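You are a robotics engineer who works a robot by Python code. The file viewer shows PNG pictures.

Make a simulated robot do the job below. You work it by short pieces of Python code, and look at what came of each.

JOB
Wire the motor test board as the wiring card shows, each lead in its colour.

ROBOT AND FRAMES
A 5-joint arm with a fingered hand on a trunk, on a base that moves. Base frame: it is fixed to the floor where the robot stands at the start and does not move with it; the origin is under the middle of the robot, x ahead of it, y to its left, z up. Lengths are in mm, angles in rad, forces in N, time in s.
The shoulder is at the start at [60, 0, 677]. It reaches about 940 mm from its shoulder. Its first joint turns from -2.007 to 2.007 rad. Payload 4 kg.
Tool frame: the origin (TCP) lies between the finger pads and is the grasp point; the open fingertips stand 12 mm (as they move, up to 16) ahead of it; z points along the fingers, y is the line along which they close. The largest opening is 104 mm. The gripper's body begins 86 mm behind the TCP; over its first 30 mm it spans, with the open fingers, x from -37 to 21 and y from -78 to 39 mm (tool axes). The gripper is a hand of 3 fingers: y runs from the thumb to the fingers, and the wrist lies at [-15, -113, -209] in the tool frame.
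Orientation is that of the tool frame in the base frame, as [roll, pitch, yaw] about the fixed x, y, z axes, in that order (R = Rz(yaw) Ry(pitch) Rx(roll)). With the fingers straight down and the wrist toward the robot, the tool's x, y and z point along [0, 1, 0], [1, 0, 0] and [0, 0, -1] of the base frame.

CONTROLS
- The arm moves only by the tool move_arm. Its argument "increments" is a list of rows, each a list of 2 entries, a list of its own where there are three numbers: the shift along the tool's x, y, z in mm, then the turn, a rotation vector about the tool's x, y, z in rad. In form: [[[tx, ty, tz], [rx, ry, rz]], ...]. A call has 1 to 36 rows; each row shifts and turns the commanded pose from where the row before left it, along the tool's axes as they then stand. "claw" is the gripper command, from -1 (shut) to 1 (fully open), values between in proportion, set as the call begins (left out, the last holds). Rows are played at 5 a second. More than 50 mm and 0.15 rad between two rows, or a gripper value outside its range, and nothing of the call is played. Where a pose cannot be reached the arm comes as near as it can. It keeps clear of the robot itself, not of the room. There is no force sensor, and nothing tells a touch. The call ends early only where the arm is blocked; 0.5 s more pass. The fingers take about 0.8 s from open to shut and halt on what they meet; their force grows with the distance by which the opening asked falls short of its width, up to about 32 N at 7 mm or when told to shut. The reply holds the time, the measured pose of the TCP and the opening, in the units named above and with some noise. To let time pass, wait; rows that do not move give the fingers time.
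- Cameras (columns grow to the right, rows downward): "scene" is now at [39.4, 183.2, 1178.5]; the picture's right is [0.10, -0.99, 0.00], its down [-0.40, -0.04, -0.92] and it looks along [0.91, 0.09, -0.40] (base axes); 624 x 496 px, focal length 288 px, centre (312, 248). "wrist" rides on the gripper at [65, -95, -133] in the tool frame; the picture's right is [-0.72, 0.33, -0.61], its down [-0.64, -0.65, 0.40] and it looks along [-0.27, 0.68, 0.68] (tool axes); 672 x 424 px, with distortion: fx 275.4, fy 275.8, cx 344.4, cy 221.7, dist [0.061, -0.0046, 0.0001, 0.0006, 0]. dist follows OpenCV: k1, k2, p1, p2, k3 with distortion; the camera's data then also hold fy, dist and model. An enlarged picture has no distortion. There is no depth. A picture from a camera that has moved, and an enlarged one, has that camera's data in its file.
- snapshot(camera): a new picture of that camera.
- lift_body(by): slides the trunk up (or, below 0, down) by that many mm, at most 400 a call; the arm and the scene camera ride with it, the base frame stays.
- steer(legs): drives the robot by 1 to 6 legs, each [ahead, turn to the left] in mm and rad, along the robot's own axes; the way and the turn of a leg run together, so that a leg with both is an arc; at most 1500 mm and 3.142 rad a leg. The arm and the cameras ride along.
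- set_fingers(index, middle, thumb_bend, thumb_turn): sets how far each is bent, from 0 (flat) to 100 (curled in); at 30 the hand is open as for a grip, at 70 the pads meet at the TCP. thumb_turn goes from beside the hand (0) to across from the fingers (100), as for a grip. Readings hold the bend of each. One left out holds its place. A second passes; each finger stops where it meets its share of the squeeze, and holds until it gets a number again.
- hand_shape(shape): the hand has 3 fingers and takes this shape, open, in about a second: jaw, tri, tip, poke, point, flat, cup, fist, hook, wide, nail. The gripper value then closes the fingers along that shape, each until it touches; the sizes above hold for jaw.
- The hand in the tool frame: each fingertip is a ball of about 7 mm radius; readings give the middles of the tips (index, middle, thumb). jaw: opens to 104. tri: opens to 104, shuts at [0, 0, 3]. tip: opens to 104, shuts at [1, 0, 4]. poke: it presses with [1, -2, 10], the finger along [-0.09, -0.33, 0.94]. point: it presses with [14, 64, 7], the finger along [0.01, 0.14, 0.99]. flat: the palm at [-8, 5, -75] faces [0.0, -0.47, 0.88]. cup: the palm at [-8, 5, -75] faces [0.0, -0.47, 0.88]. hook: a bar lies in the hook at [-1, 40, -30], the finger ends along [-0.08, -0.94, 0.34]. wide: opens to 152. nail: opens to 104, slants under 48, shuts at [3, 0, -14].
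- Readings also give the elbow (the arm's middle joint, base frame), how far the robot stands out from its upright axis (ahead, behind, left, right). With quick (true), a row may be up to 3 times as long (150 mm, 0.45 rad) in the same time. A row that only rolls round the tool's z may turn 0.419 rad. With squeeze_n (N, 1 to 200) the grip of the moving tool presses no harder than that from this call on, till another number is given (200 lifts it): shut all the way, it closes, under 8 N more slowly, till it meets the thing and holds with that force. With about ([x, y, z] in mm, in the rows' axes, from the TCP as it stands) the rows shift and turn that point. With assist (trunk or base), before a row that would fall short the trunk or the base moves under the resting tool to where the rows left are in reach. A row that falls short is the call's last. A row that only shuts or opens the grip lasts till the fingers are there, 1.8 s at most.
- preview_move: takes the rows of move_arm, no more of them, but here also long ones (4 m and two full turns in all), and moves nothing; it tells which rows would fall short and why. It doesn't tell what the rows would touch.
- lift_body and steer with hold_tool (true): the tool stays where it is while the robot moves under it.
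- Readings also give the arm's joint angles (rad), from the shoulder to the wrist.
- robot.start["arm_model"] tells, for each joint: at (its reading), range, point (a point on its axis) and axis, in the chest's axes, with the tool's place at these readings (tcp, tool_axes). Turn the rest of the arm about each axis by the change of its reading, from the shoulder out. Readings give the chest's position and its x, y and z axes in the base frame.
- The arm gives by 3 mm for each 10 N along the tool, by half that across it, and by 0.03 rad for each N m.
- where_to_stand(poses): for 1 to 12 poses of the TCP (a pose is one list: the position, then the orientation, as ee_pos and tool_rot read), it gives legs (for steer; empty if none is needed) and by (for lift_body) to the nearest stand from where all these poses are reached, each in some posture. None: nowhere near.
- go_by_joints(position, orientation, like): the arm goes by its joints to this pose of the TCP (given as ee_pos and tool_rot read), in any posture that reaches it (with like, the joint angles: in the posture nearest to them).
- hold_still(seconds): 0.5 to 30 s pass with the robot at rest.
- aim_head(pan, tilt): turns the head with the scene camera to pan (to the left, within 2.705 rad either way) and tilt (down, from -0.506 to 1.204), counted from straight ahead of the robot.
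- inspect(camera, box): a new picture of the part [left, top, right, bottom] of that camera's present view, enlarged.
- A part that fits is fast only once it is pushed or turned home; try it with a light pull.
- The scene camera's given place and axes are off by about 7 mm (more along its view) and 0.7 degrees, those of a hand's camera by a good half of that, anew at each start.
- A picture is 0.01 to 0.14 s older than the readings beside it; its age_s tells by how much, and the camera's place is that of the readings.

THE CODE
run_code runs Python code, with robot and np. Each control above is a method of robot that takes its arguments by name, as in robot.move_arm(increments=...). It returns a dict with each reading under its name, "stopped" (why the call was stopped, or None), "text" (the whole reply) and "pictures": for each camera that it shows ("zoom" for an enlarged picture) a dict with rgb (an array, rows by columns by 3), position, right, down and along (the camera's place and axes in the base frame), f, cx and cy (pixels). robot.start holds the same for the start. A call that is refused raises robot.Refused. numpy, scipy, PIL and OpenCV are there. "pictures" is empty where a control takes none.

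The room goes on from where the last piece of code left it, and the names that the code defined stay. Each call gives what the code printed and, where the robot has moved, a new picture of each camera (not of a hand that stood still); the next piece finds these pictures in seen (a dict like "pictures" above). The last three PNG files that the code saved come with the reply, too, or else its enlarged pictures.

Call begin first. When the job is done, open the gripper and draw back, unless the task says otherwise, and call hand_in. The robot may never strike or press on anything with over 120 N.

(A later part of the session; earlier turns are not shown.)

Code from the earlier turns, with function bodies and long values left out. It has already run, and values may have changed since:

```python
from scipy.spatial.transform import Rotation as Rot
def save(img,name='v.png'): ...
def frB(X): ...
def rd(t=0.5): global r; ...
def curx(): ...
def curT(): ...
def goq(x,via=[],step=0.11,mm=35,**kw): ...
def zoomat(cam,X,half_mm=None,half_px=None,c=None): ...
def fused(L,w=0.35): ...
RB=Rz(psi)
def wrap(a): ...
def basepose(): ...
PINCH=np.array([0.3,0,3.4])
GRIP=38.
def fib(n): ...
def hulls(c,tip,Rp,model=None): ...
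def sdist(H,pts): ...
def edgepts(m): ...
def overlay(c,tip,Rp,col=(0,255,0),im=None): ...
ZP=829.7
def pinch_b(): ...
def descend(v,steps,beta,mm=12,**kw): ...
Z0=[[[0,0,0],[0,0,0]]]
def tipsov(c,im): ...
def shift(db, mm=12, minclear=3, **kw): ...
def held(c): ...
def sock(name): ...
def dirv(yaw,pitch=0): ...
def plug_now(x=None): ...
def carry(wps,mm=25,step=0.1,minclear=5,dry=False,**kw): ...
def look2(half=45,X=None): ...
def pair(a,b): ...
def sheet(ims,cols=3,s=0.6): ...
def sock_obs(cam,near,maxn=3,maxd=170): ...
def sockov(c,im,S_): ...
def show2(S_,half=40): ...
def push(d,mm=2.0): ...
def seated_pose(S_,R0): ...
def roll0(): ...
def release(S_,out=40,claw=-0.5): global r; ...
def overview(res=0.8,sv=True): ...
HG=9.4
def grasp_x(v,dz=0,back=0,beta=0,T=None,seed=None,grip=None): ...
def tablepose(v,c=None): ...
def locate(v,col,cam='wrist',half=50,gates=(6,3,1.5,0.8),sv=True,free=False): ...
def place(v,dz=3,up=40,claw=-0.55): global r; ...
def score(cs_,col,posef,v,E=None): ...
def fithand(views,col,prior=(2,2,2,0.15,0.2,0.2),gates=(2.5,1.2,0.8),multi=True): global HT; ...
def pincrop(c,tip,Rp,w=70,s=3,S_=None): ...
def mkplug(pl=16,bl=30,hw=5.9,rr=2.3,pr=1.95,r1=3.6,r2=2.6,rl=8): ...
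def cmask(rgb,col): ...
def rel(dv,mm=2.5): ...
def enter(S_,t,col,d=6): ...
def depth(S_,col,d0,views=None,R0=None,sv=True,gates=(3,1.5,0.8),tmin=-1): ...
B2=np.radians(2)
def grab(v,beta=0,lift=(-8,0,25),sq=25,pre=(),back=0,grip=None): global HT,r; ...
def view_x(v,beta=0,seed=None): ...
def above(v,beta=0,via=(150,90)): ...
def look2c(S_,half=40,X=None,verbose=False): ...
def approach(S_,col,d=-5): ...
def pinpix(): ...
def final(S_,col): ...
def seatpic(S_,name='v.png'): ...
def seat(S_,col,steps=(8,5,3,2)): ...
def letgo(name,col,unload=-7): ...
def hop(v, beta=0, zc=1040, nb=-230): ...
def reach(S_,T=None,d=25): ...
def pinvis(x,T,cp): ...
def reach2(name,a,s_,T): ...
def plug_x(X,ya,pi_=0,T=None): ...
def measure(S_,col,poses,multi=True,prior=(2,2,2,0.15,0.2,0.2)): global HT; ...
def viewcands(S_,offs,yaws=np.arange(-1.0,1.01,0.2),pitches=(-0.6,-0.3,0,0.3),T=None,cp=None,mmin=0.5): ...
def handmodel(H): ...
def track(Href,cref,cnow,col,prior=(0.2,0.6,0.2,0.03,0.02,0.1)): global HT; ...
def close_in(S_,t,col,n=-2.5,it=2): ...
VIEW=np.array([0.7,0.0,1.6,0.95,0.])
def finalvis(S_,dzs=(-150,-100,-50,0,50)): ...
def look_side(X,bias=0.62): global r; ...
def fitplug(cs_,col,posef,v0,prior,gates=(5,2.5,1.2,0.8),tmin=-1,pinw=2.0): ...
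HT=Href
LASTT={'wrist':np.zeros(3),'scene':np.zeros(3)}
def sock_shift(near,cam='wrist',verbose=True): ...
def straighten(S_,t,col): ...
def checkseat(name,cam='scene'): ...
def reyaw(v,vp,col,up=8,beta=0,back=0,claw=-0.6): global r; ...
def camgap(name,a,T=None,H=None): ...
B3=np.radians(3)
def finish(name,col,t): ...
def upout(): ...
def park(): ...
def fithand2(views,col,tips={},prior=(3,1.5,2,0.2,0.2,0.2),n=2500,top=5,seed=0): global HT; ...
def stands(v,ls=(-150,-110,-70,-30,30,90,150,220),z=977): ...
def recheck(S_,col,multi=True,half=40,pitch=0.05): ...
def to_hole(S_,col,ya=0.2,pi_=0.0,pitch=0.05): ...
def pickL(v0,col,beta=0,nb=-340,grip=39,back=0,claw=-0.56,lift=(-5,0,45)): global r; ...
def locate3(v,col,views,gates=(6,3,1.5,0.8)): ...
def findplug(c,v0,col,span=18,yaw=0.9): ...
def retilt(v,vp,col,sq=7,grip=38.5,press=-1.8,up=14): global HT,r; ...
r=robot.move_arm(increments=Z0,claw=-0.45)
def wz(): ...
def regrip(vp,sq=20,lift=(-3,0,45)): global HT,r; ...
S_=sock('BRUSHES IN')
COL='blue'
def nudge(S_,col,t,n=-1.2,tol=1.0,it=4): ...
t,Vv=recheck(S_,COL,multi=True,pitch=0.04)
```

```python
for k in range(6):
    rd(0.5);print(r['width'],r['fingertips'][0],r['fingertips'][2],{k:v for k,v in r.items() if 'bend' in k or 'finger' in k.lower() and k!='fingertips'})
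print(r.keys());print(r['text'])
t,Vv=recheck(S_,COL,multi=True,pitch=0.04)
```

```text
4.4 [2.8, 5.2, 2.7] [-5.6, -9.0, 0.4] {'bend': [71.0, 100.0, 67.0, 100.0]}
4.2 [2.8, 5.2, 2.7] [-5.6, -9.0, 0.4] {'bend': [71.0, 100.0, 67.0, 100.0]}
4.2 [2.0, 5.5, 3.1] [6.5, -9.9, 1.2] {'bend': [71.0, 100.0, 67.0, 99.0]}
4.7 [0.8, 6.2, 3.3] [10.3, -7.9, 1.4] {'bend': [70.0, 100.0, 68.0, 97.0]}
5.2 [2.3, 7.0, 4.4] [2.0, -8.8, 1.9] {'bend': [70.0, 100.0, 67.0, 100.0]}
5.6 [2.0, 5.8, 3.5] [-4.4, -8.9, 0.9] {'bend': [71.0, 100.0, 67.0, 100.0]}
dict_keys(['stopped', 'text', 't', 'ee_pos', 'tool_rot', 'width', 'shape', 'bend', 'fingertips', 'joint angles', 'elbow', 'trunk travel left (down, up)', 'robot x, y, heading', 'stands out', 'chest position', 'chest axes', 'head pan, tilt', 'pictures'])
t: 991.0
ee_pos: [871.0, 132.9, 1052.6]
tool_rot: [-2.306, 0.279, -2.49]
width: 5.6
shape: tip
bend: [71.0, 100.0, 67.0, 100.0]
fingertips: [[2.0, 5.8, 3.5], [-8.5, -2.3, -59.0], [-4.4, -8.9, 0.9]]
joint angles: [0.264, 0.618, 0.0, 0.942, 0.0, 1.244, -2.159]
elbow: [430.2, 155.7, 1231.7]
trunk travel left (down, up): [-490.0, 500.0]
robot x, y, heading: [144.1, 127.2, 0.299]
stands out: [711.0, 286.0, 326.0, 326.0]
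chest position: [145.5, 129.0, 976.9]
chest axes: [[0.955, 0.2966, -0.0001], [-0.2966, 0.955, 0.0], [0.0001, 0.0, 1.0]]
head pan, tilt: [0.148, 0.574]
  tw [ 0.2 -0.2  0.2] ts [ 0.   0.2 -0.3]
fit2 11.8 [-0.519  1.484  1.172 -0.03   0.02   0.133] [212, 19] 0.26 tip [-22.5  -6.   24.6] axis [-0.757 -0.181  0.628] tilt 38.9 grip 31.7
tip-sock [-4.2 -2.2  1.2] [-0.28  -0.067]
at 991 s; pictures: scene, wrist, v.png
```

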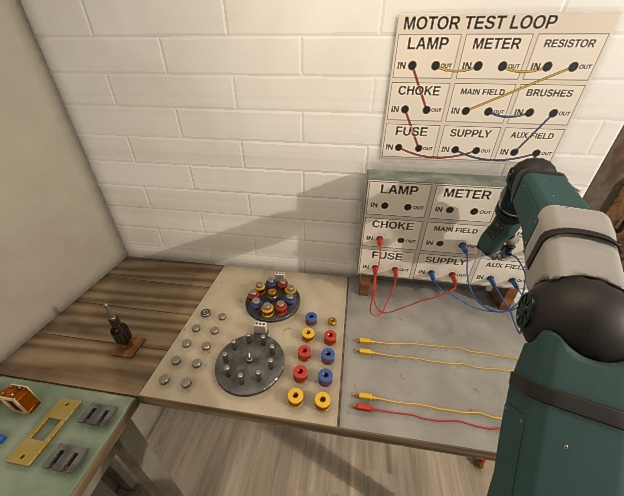

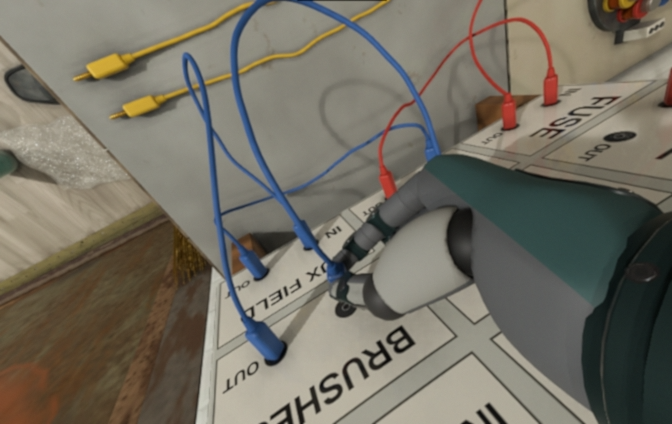

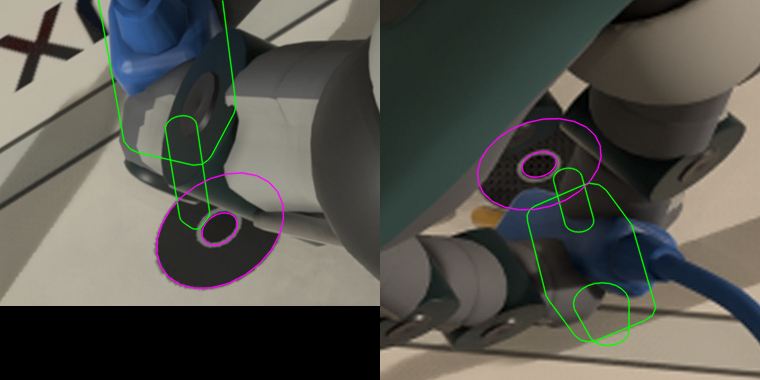

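```python
rel(np.array([-12.,0,0]),mm=4)
print(r['width'],r['fingertips'][0],r['fingertips'][2],r['bend'])
r=robot.set_fingers(thumb_turn=100);print(r['text'][:300])
for k in range(6):
    rd(0.5);print(r['width'],r['fingertips'][0],r['fingertips'][2],r['bend'],r['shape'])
Vv=look2c(S_,45);save(pair(*[c['rgb'] for c in Vv]))
```

```text
5.7 [1.3, 5.4, 3.0] [6.8, -9.0, 1.7] [70.0, 100.0, 67.0, 98.0]
t: 994.1
ee_pos: [857.6, 130.1, 1052.7]
tool_rot: [-2.303, 0.279, -2.489]
width: 0.8
shape: fingers
bend: [71.0, 100.0, 67.0, 100.0]
fingertips: [[1.0, 5.6, 2.3], [-8.5, -2.3, -59.0], [1.5, -10.6, 1.8]]
joint angles: [0.269, 0.571, 0.0, 1.019, 0.0, 1.215, -2.164]
elbow: [417.5, 153.0, 1242.0]
trunk 
0.8 [1.0, 5.6, 2.3] [1.5, -10.6, 1.8] [71.0, 100.0, 67.0, 100.0] fingers
0.8 [1.0, 5.6, 2.3] [1.5, -10.6, 1.8] [71.0, 100.0, 67.0, 100.0] fingers
0.8 [1.0, 5.6, 2.3] [1.5, -10.6, 1.8] [71.0, 100.0, 67.0, 100.0] fingers
0.8 [1.0, 5.6, 2.3] [1.5, -10.6, 1.8] [71.0, 100.0, 67.0, 100.0] fingers
0.8 [1.0, 5.6, 2.3] [1.5, -10.6, 1.8] [71.0, 100.0, 67.0, 100.0] fingers
0.8 [1.0, 5.6, 2.3] [1.5, -10.6, 1.8] [71.0, 100.0, 67.0, 100.0] fingers
  tw [-0.   0.6 -0.1] ts [-0.1  0.2 -0.3]
at 997 s; pictures: scene, wrist, v.png
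```

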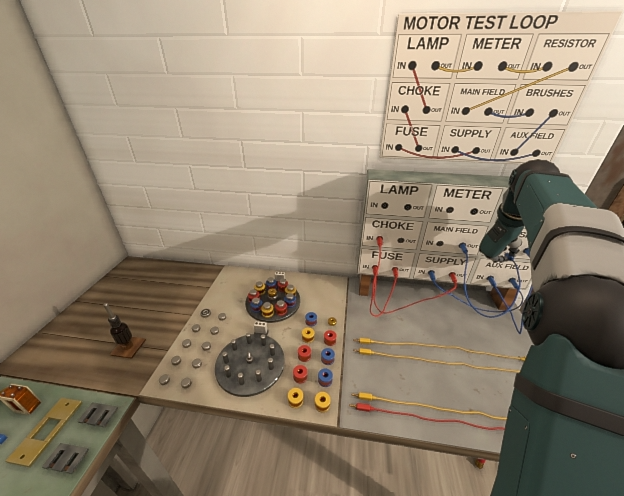

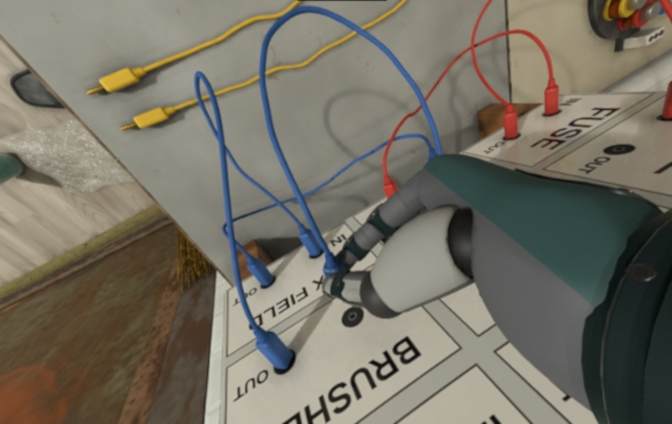

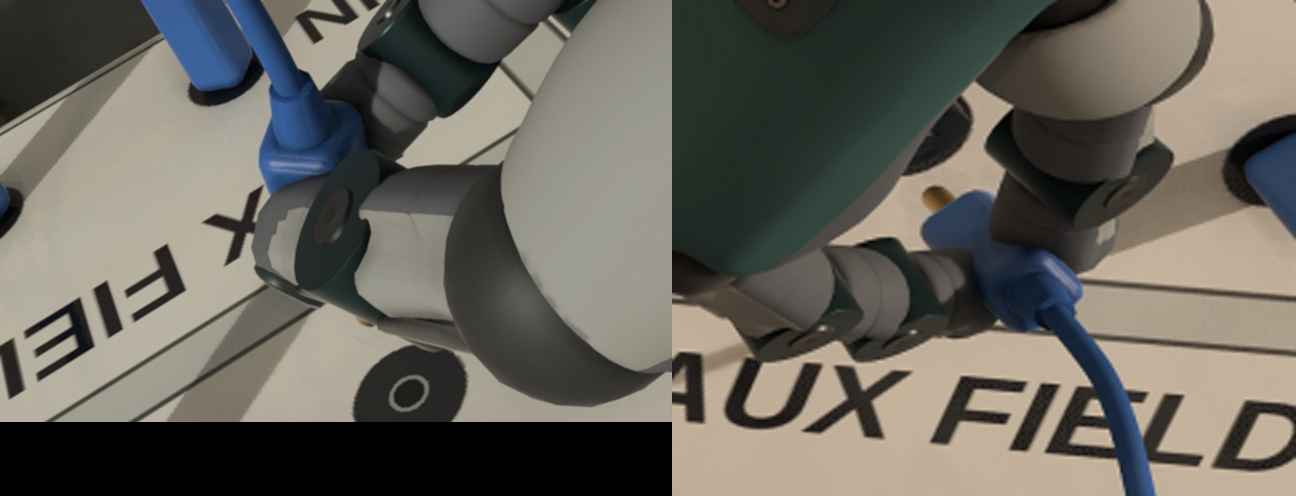

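```python
fithand2(Vv,COL,tips={1:np.array([258.,191.])},prior=(3,2,2,0.2,0.15,0.3),top=6)
t=Vv[0]['tw'];print('tip-sock',(plug_now()[0]-S_-t).round(1),np.round(plug_now()[1:],3))
save(np.hstack([pincrop(c,*held(c),w=190,s=2,S_=S_) for c in Vv]),'a.png')
```

```text
fit2 28.1 [ 2.715 -2.539  0.184 -0.055  0.018  0.24 ] [188, 163] 0.22 tip [-24.3   0.1  26.8] axis [-0.757  0.059  0.651] tilt 40.6 grip 33.8
tip-sock [-14.1   0.9  -3.9] [-0.128 -0.255]
at 997 s; pictures: a.png
```

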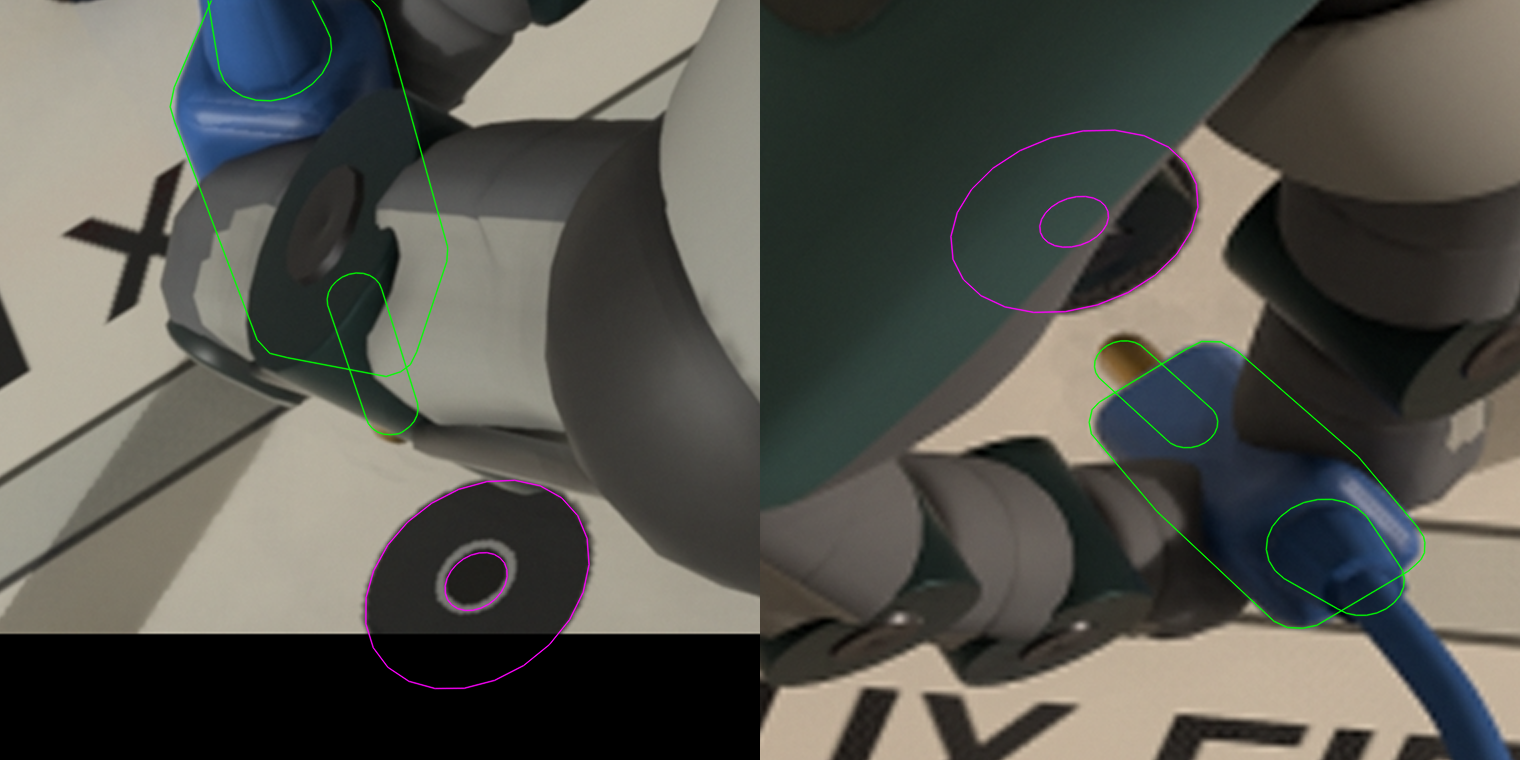

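```python
t=LASTT['wrist'].copy()
carry([(S_+t+[-16,0,0],-0.1,0),(S_+t+[-7,0,0],-0.1,0)],mm=5,step=0.06,minclear=2)
print(r['width'],r['fingertips'][0],r['fingertips'][2],r['bend'],r['shape'],curx())
t,Vv=recheck(S_,COL,multi=True,pitch=0.04)
save(np.hstack([pincrop(c,*held(c),w=190,s=2,S_=S_) for c in Vv]),'a.png')
```

```text
0.8 [1.0, 5.6, 2.3] [1.5, -10.6, 1.8] [71.0, 100.0, 67.0, 100.0] fingers [ 0.269  0.394  1.388  0.764 -2.21 ]
  tw [-0.   0.2 -0. ] ts [-0.   0.2 -0.2]
fit2 21.4 [ 0.711  0.279 -0.127 -0.063 -0.029 -0.005] [212, 101] 0.2 tip [-25.4   0.3  26.5] axis [-0.775  0.056  0.629] tilt 39.0 grip 34.5
tip-sock [-7.2  1.3  0.4] [-0.075  0.018]
at 1000 s; pictures: scene, wrist, v.png, a.png
```

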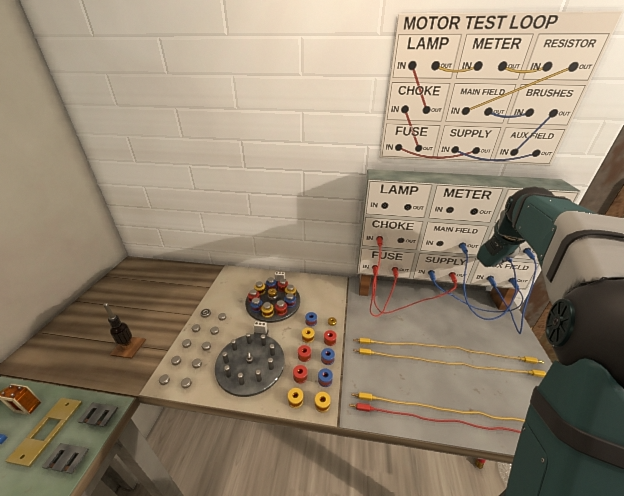

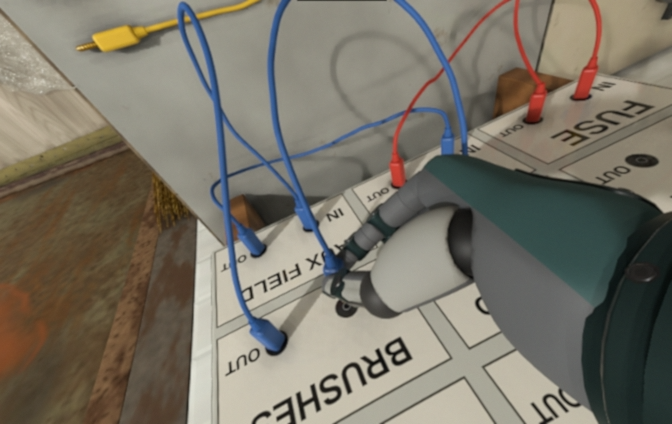

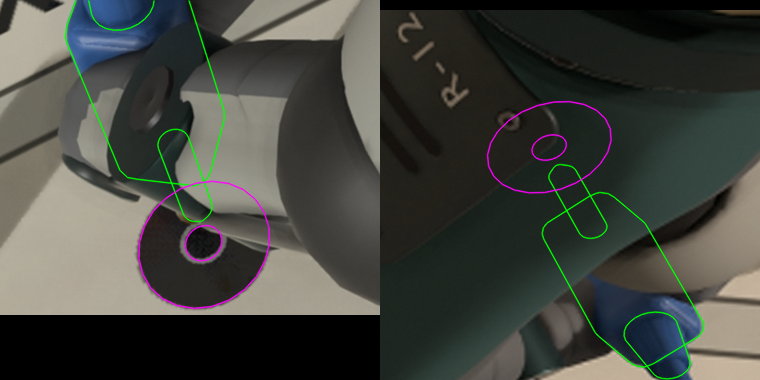

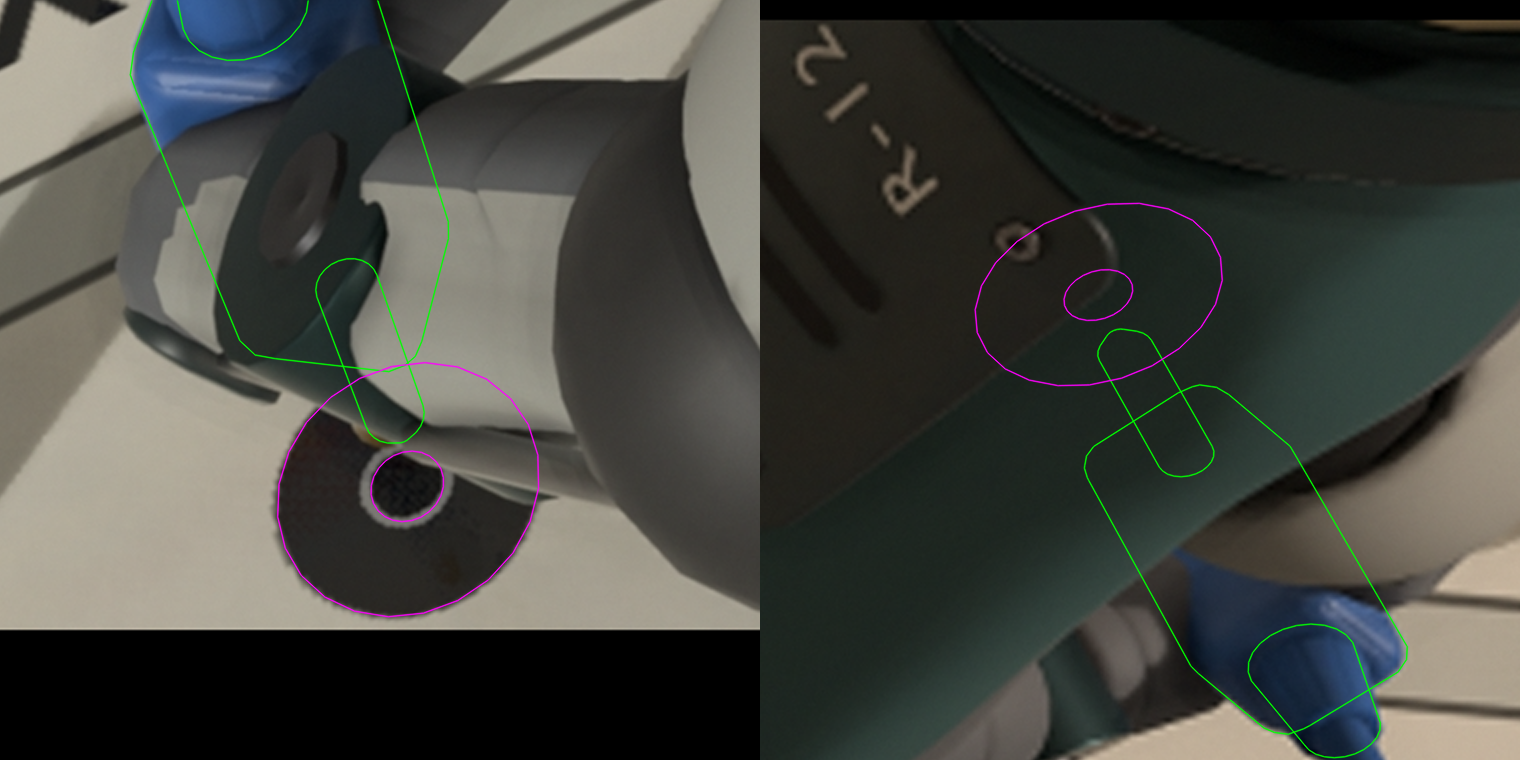

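```python
def setHT(tip,ax):
    global HT
    ax=np.array(ax,float);ax/=np.linalg.norm(ax);a0=HT[1][:,0];w=np.cross(a0,ax)
    HT=(np.array(tip,float),Rot.from_rotvec(w/np.linalg.norm(w)*np.arcsin(np.linalg.norm(w))).as_matrix()@HT[1])
setHT([-24.3,0.1,26.8],[-0.757,0.059,0.651])
print('tip-sock',(plug_now()[0]-S_-t).round(1),np.round(plug_now()[1:],3))
cz=zoomat('wrist',frB(S_+[-8,0,0]),half_mm=18);cz['position']=cz['position']-RB@t;p,R=cz['tool'];cz['tool']=(p-RB@t,R)
g=lambda im:(255*(im/255.)**0.6).astype('u1')
cz['rgb']=g(cz['rgb'])
save(np.hstack([cz['rgb'],sockov(cz,overlay(cz,*held(cz)),S_)]),'a.png')
```

```text
tip-sock [-8.   0.6 -0.1] [-0.094 -0.003]
at 1000 s; pictures: a.png
```

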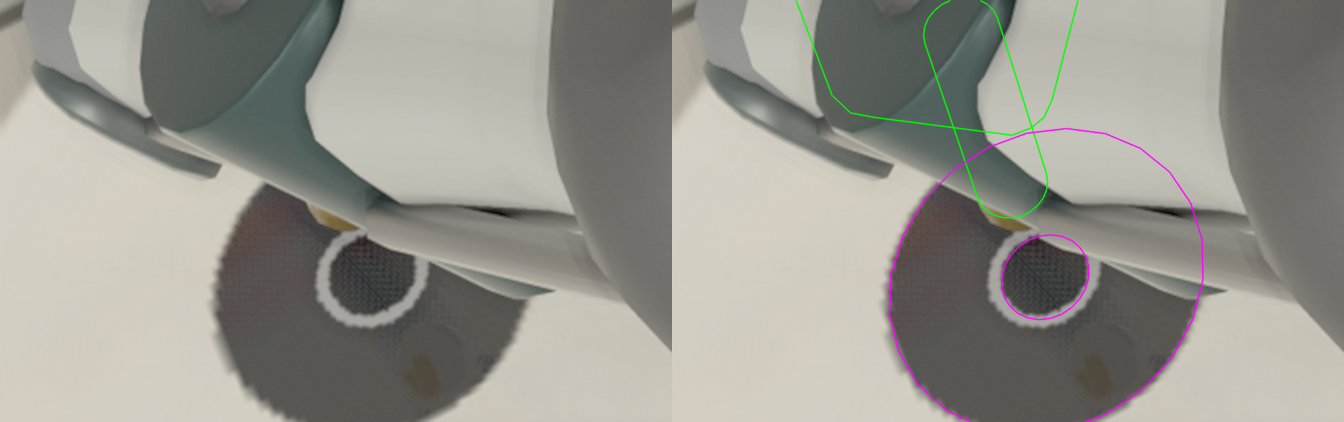

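```python
HT=(HT[0]+0.6*HT[1][:,0],HT[1])
off=plug_now()[0]-S_-t;rel(np.array([-2.2,0,0])-off,mm=1.5)
off=plug_now()[0]-S_-t;print(off.round(1))
if np.hypot(*off[1:])>0.6: rel(np.array([-1.5,0,0])-off,mm=1.5);print((plug_now()[0]-S_-t).round(1))
d=straighten(S_,t,COL)
print(r['width'],r['fingertips'][0],r['fingertips'][2],r['bend'],r['shape'])
```

```text
[-1.4 -0.5  0.7]
[-1.5  0.7 -0.2]
entered [ 5.4 -0.8  0.7] [-0.002  0.004] 0.8
depth [ 6.13  0.46 -0.12 -0.02 -0.01  0.04] [231, 92] 0.17
0.8 [1.0, 5.6, 2.3] [1.5, -10.6, 1.8] [71.0, 100.0, 67.0, 100.0] fingers
at 1006 s; pictures: scene, wrist, v.png
```

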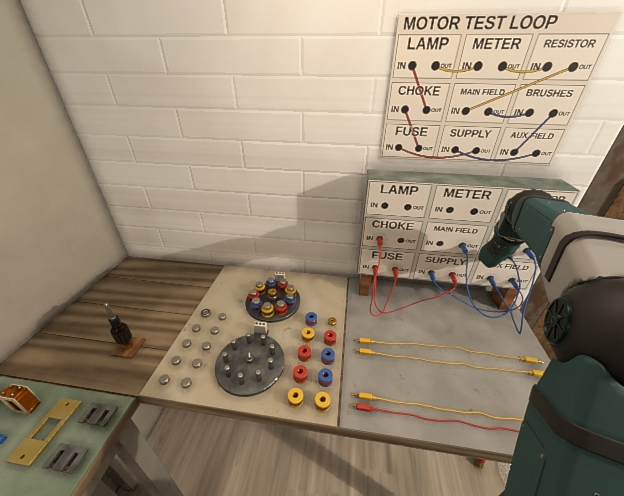

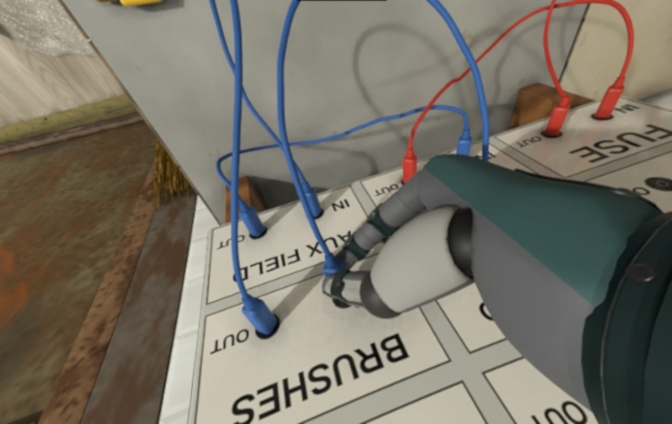

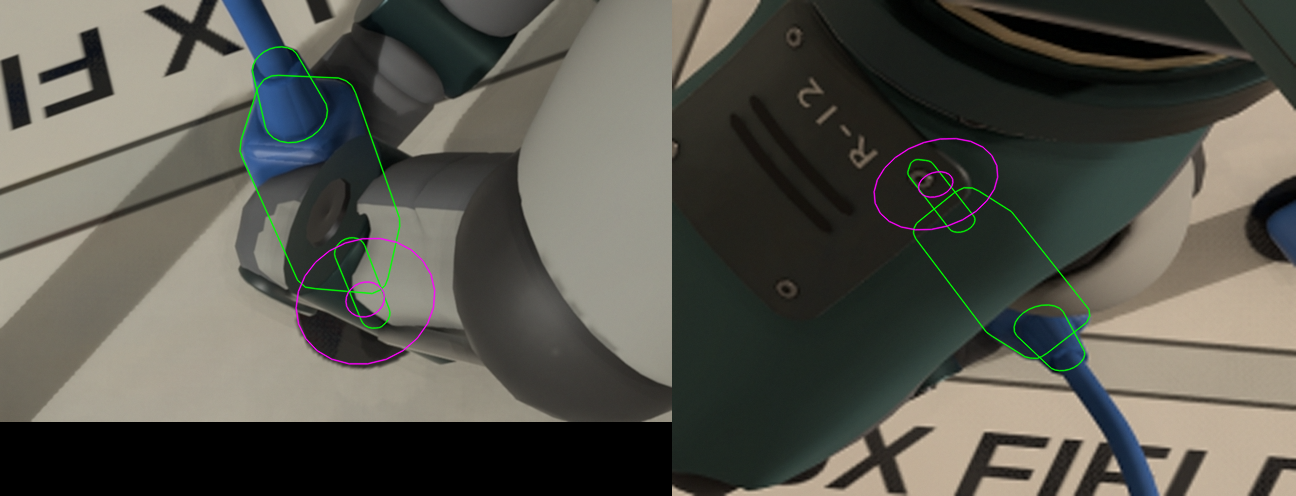

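```python
d=seat(S_,COL,(8,5,3,2.3))
```

```text
push 8 -> [11.9 -0.3  0.4] -0.001 0.003 0.8 [1.0, 5.6, 2.3] [1.5, -10.6, 1.8]
push 5 -> [15.  -0.2  1.2] -0.003 0.001 0.8 [1.0, 5.6, 2.3] [1.5, -10.6, 1.8]
push 3 -> [17.6 -0.1  0.5] -0.001 -0.001 0.7 [1.0, 5.6, 2.3] [2.1, -9.5, 1.4]
push 2.3 -> [18.3 -0.2  0.6] -0.002 -0.001 0.7 [1.0, 5.6, 2.3] [2.1, -9.5, 1.4]
depth [16.72  0.03 -0.11 -0.03 -0.01  0.  ] [230, 114] 0.18
at 1012 s; pictures: scene, wrist, v.png
```

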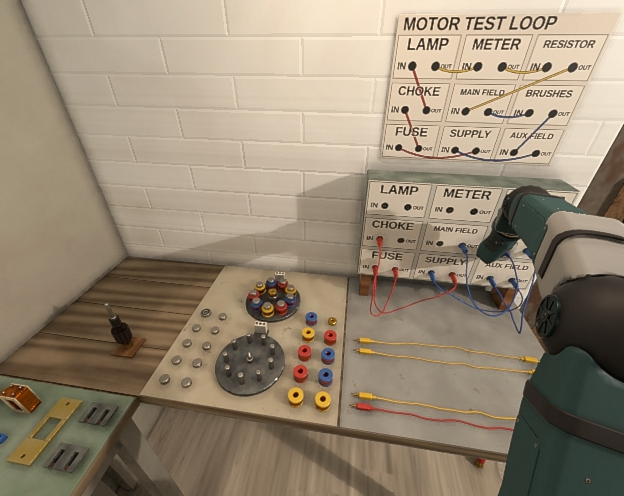

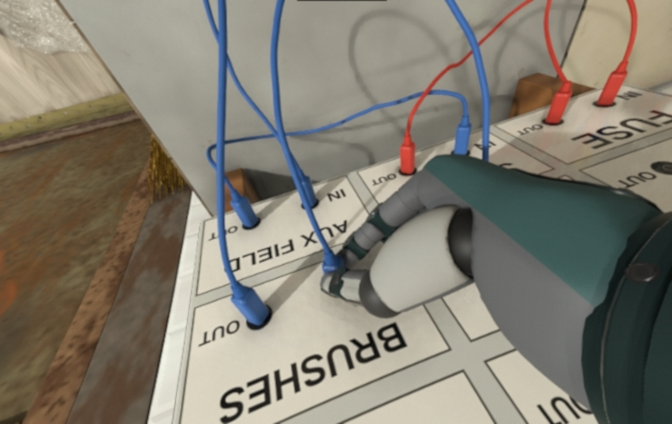

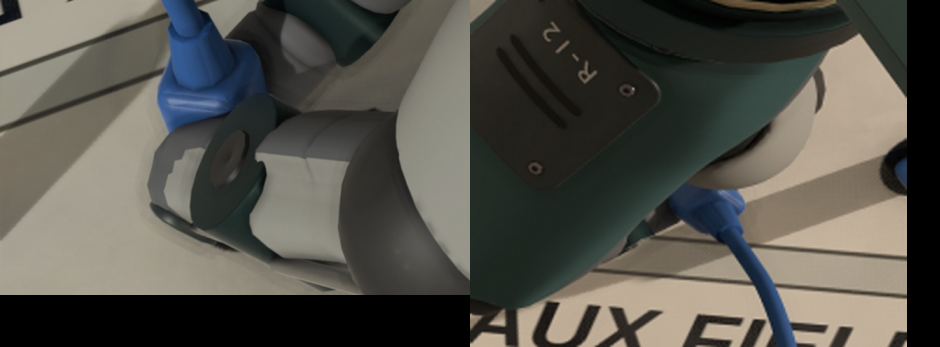

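```python
def release(S_,out=40,claw=-0.5):
    global r
    if r['shape']=='fingers':
        b=r['bend'];r=robot.set_fingers(index=b[0]-10,thumb_bend=b[2]-10)
    else: r=robot.move_arm(increments=Z0,claw=claw)
    rd(0.5);print('open',r['width'],r['fingertips'],r['shape'])
    p0,ya,pi_=plug_now(curx());zb=fused(r)[1][:,2]@RB
    carry([(p0-zb*22,ya,pi_)],mm=8,minclear=0,settle=0)
    carry([(p0-zb*out+[-20,0,10],ya,pi_)],mm=15,minclear=0)
letgo('BRUSHES IN',COL)
```

```text
push -7 -> [17.9 -0.9  1.2] -0.001 0.005 0.8 [1.0, 5.6, 2.3] [0.7, -10.4, 1.4]
open 31.2 [[5.1, 20.5, 4.0], [-8.5, -2.3, -59.0], [0.5, -26.3, 3.0]] fingers
  tw [-0.   0.1 -0.2] ts [ 0.   0.3 -0.2]
depth [17.07 -0.32 -0.12  0.01 -0.01  0.01] [188, 72] 0.18
at 1017 s; pictures: scene, wrist, a.png
```

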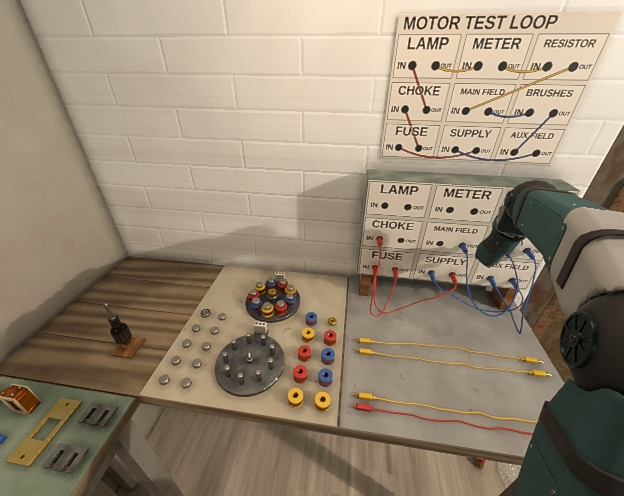

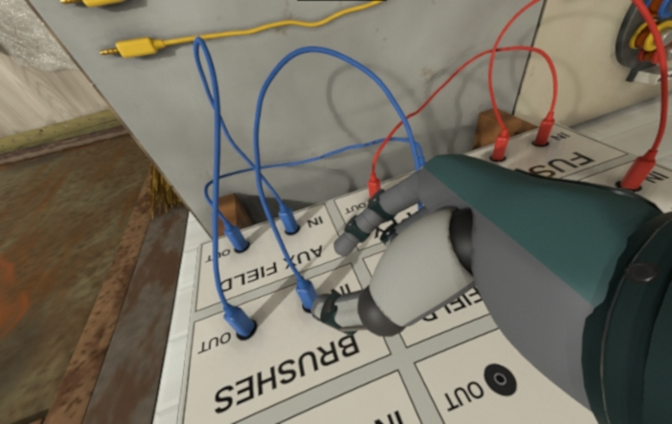

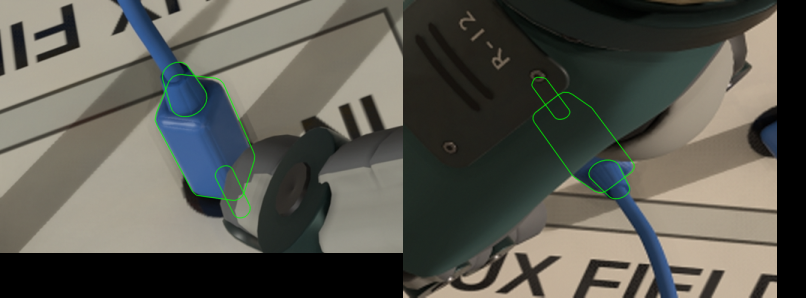

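```python
upout();goq(VIEW);r=robot.hand_shape(shape='tip');r=robot.move_arm(increments=Z0,claw=-0.56);rd();print(r['shape'],r['width']);overview()
```

```text
tip 22.1
at 1030 s; pictures: scene, wrist, v.png
```

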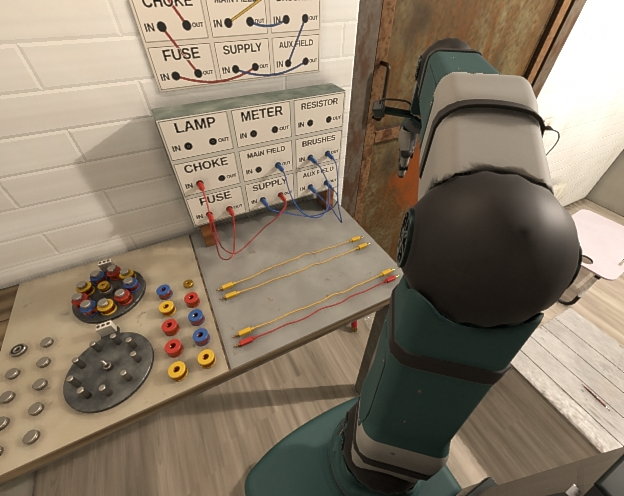

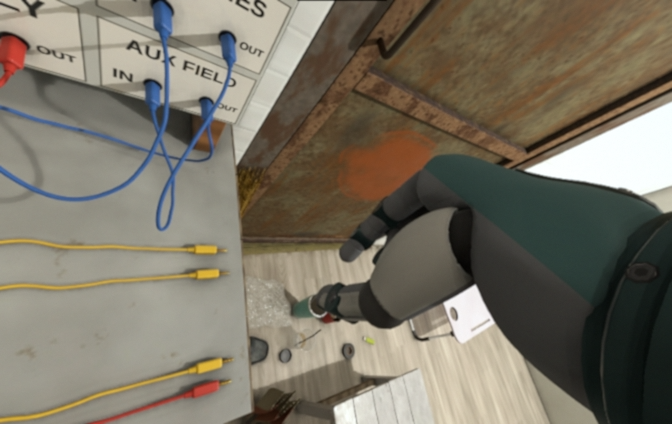

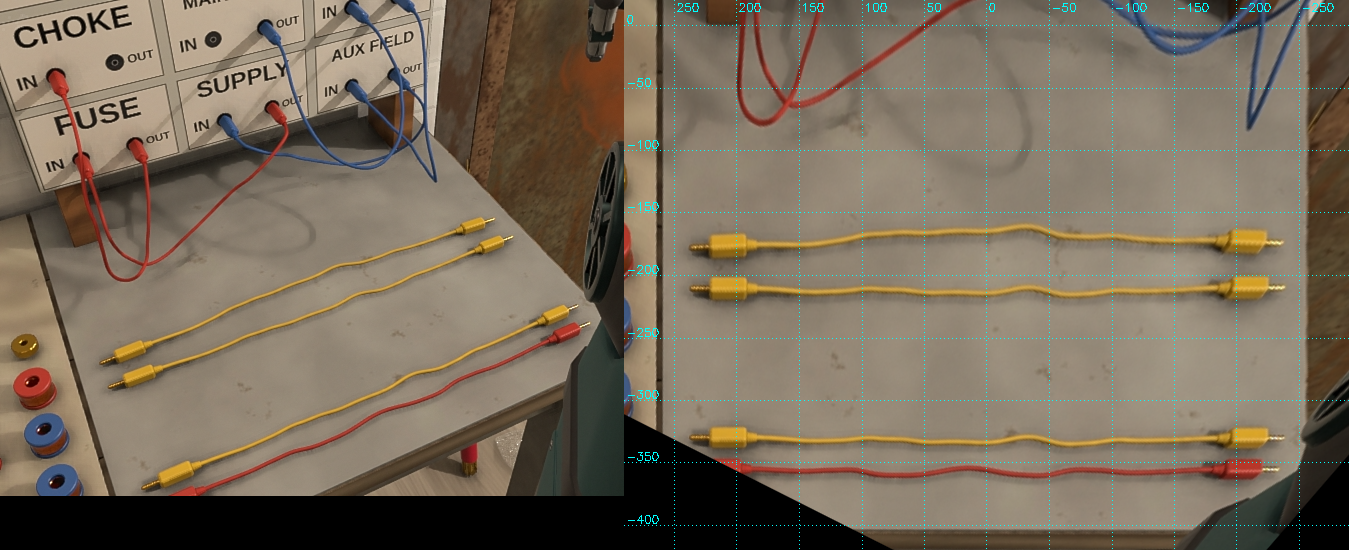

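```python
COL='yellow'
vY,c=locate(np.array([-330,-207,-np.pi/2,ZP]),'yellow','scene',sv=False,gates=(8,4,2,0.8));im1=overlay(c,*tablepose(vY))
vR,c2=locate(np.array([-355,-204,-np.pi/2,ZP]),'red','scene',sv=False,gates=(8,4,2,0.8))
save(overlay(c,*tablepose(vR),im=im1))
stands(vY,ls=(30,60,90,120,150));print(basepose(),grasp_x(vY,0,0,B2))
print(reach2('MAIN IN',38,-1,curT()),GRIP,PINCH,HG,B2,B3)
```

```text
plug scene [-330.232 -206.71    -1.57   829.7  ] [367] 0.18
plug scene [-355.354 -202.404   -1.566  829.7  ] [375] 0.21
[(30, 0.0, 28.5, -1.0), (60, 0.0, 32.3, -1.0), (90, 0.0, 36.3, -1.0), (120, 0.0, 40.5, -1.0), (150, 0.0, 45.0, -1.0)]
(np.float64(-727.5447165862807), np.float64(89.48935590457626), np.float64(-0.0012968273314220014)) (array([ 0.664,  0.144,  2.537, -0.455, -0.883]), np.float64(0.0003435813131685868), 37.80588164731568, -1)
ok (1.28,0.91) 38.0 [0.3 0.  3.4] 9.4 0.03490658503988659 0.05235987755982989
at 1030 s; pictures: v.png
```

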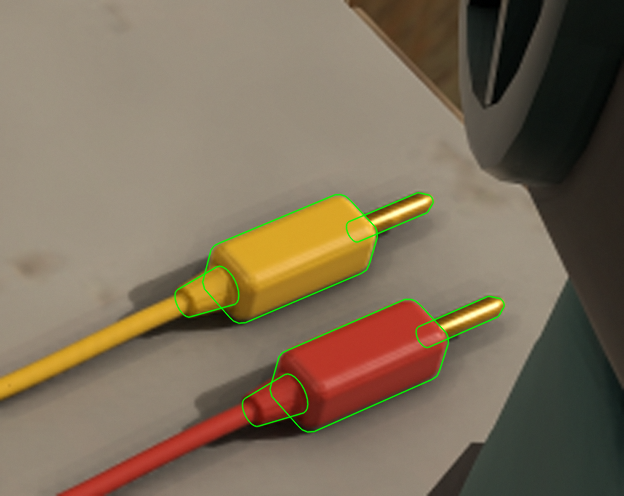

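```python
r=robot.move_arm(increments=Z0,claw=-0.61);rd();print(r['width'],r['fingertips'])
hop(vY,B2,nb=-340)
v1,c=locate(vY,COL)
```

```text
20.3 [[0.3, 16.7, 3.8], [-9.1, -3.8, -46.7], [0.1, -18.3, 3.1]]
grasp [ 0.66  0.14  2.54 -0.45 -0.88] e 0.0 tilt 37.8 side -1 (13.3, 'table', 8)
plug wrist [-328.104 -209.406   -1.571  829.7  ] [391] 0.14
at 1037 s; pictures: scene, wrist, v.png
```

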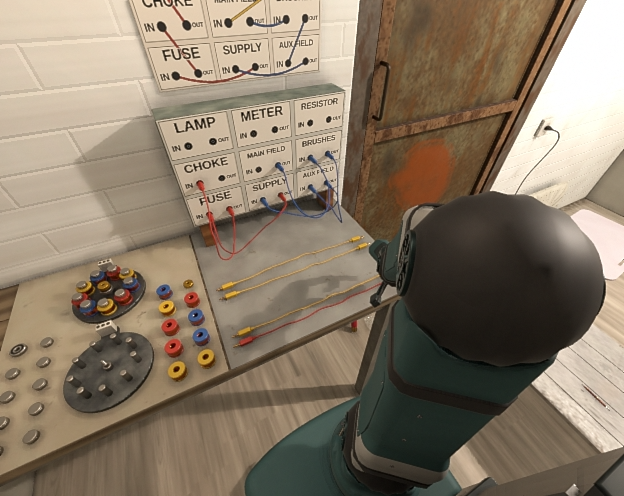

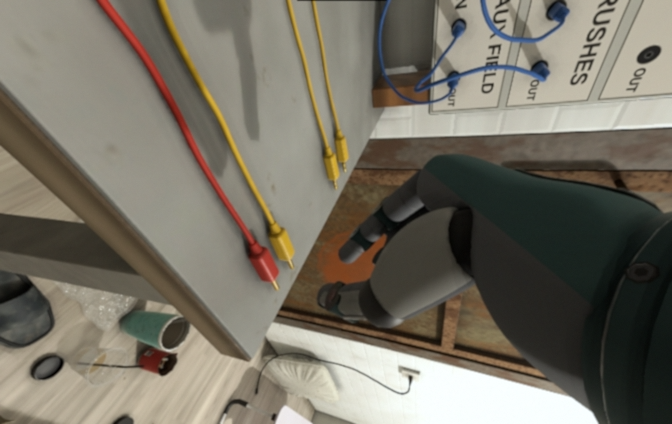

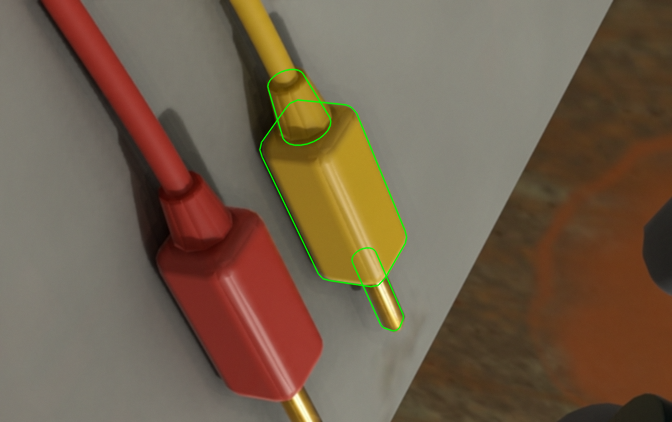

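```python
v=vY*0.5+v1*0.5
descend(v,[(30,5),(14,-2)],B2,grip=38.5)
v2,c=locate(v,COL,sv=False,half=40)
cs=zoomat('scene',frB([v[0],v[1],ZP+5]),half_mm=45)
save(pair(overlay(c,*tablepose(v2)),cs['rgb']))
```

```text
pinch [-329.1 -199.5  846.1] err [-1.9  1.1 -1. ] ee err [-3.6  0.8 -1.7]
plug wrist [-328.484 -209.203   -1.559  829.7  ] [313] 0.18
at 1039 s; pictures: scene, wrist, v.png
```

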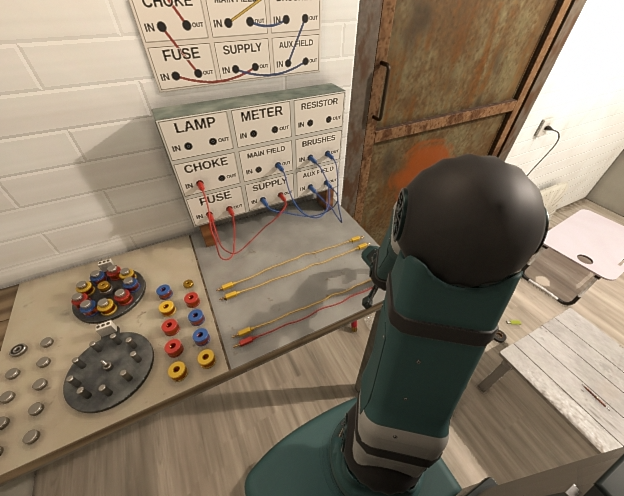

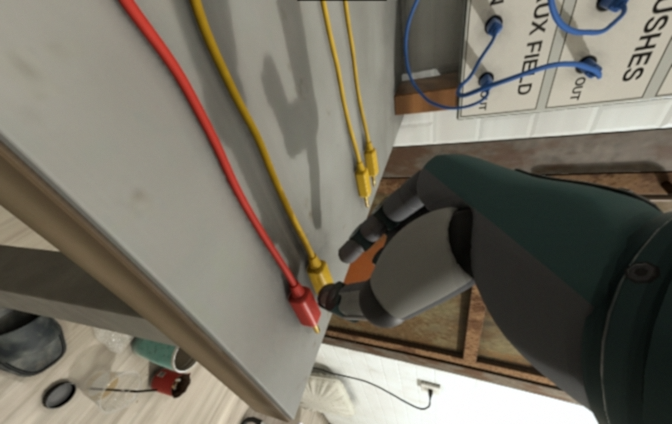

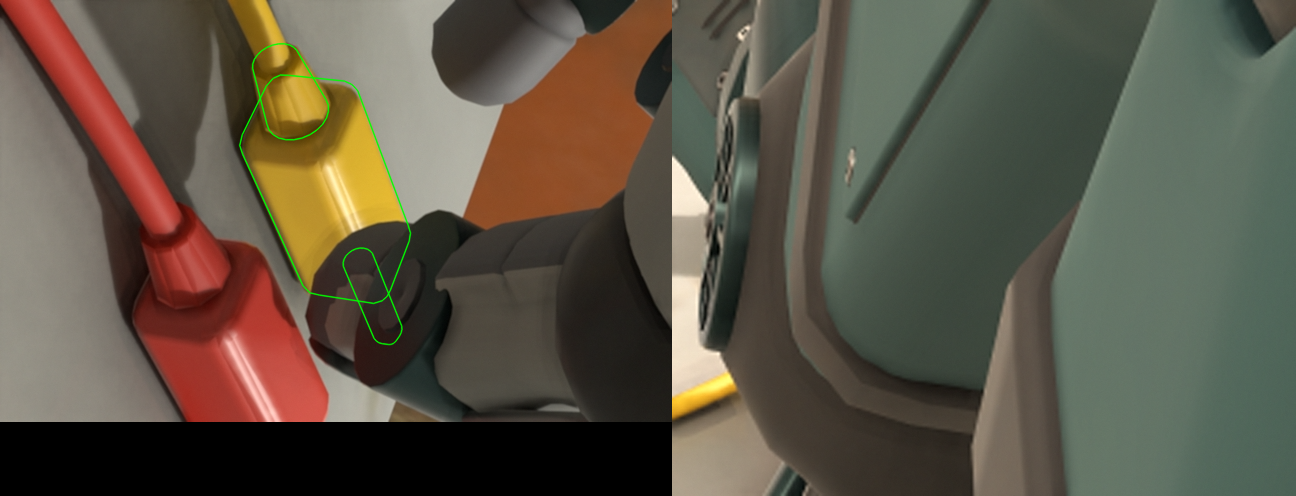

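```python
v=vY*0.35+v2*0.65
descend(v,[(14,-5),(7,-5)],B2,grip=38.5,mm=5)
descend(v,[(0,-5)],B2,grip=38.5,mm=4)
c=zoomat('wrist',frB([v[0]-8,v[1],ZP]),half_mm=40);save(c['rgb']);print(r['fingertips'])
```

```text
pinch [-324.8 -200.6  839.1] err [-0.6  0.2 -1. ] ee err [-1.5  0.4 -1.5]
pinch [-324.9 -200.8  833.6] err [-0.8 -0.   0.5] ee err [-1.7  0.1  0.2]
[[0.3, 16.7, 3.8], [-9.1, -3.8, -46.7], [-1.1, -18.2, 3.4]]
at 1042 s; pictures: scene, wrist, v.png
```

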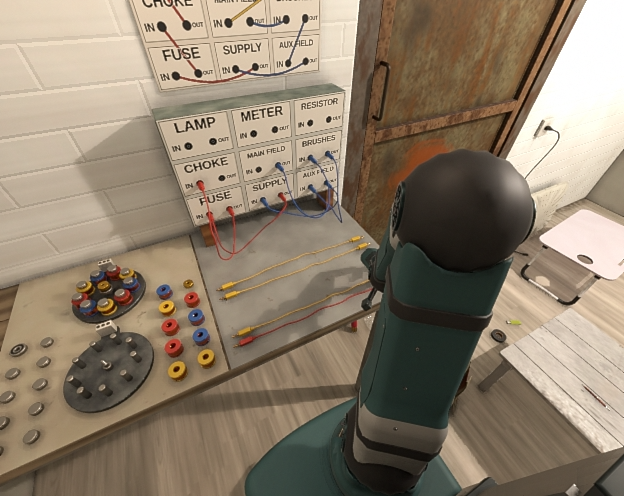

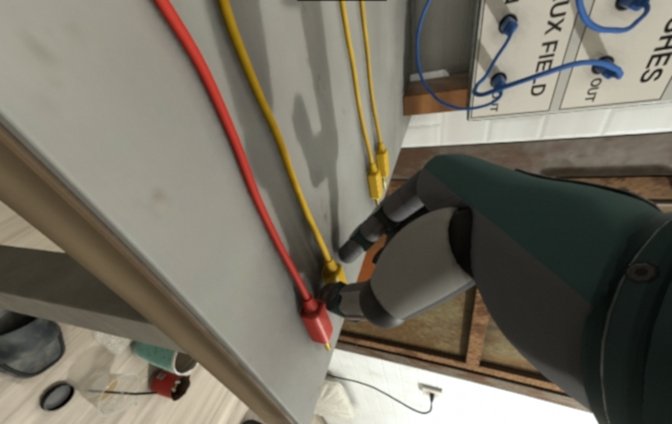

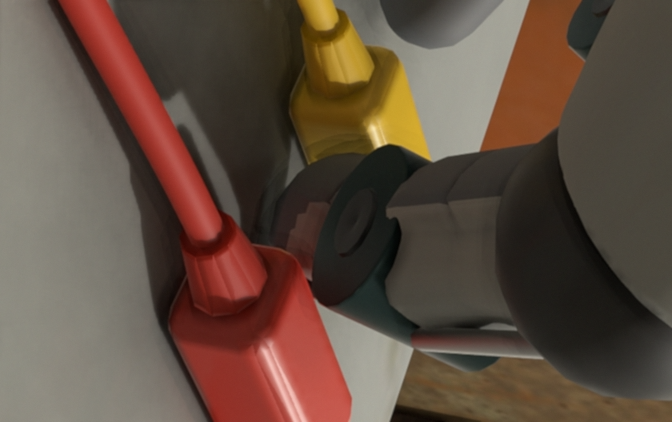

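```python
r=robot.move_arm(increments=Z0,claw=-1,squeeze_n=25);rd()
p0,R0=fused(r);tip,Rp=tablepose(v[:4]);t_,R_=R0.T@(tip-p0),R0.T@Rp
t_[1]+=-1.0-(t_-GRIP*R_[:,0])[1];HT=(t_,R_)
print('shut',r['width'],r['fingertips'][0],r['fingertips'][2],pinch_b().round(1))
shift([3,3,45],mm=8)
def sway(n=3):
    o=[]
    for k in range(n): rd(0.5);o.append(r['fingertips'][2][0])
    print('thumb x',o,r['width']);return np.ptp(o)
sway()
c=zoomat('wrist',fused(r)[0],half_mm=45);save(overlay(c,*held(c)))
```

```text
shut 6.9 [1.1, 9.7, 3.7] [-1.1, -11.1, 2.9] [-324.6 -200.9  833.5]
thumb x [-1.1, -1.1, -1.1] 6.9
at 1047 s; pictures: scene, wrist, v.png
```

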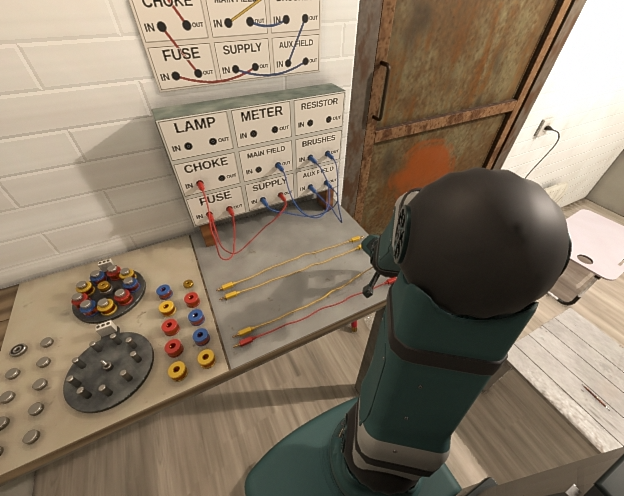

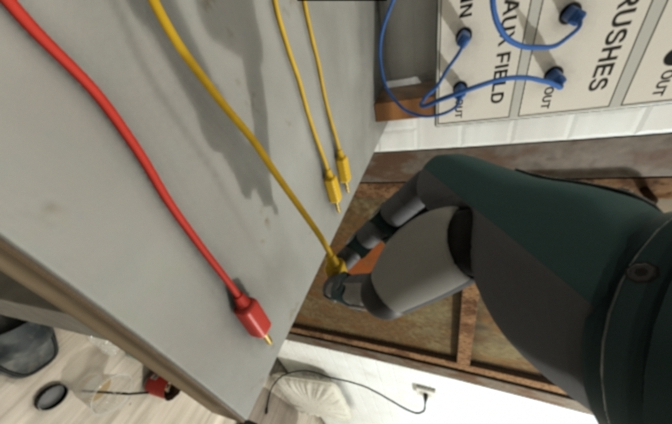

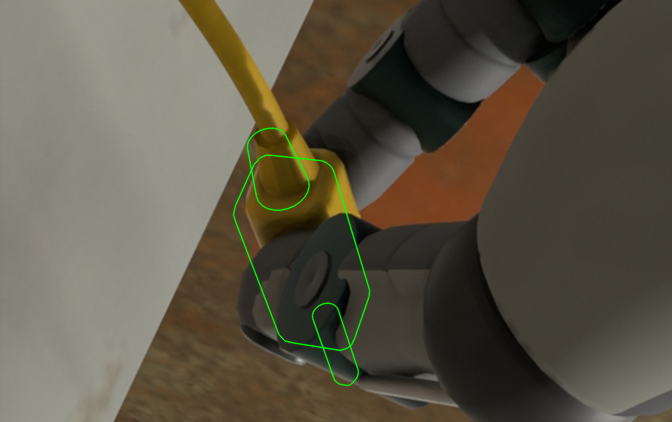

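```python
S_=sock('MAIN IN');print(plug_now())
carry([([-310,-195,960],-1.45),([-250,-110,1060],-1.0),([-160,-30,1090],-0.5),(S_+[-70,-5,25],-0.2),(S_+[-40,0,8],-0.1)],mm=25)
look_side(frB(S_+[-50,0,0]))
sway(2)
Vv=look2c(S_,45);save(pair(*[overlay(c,*held(c)) for c in Vv]))
```

```text
(array([-321.972, -236.11 ,  873.652]), -1.5611609569467564, -0.013040940957372443)
thumb x [-0.1, -0.1] 7.9
  tw [ 0.3 -0.5  0.3] ts [ 0.1  0.4 -0.2]
at 1056 s; pictures: scene, wrist, v.png
```

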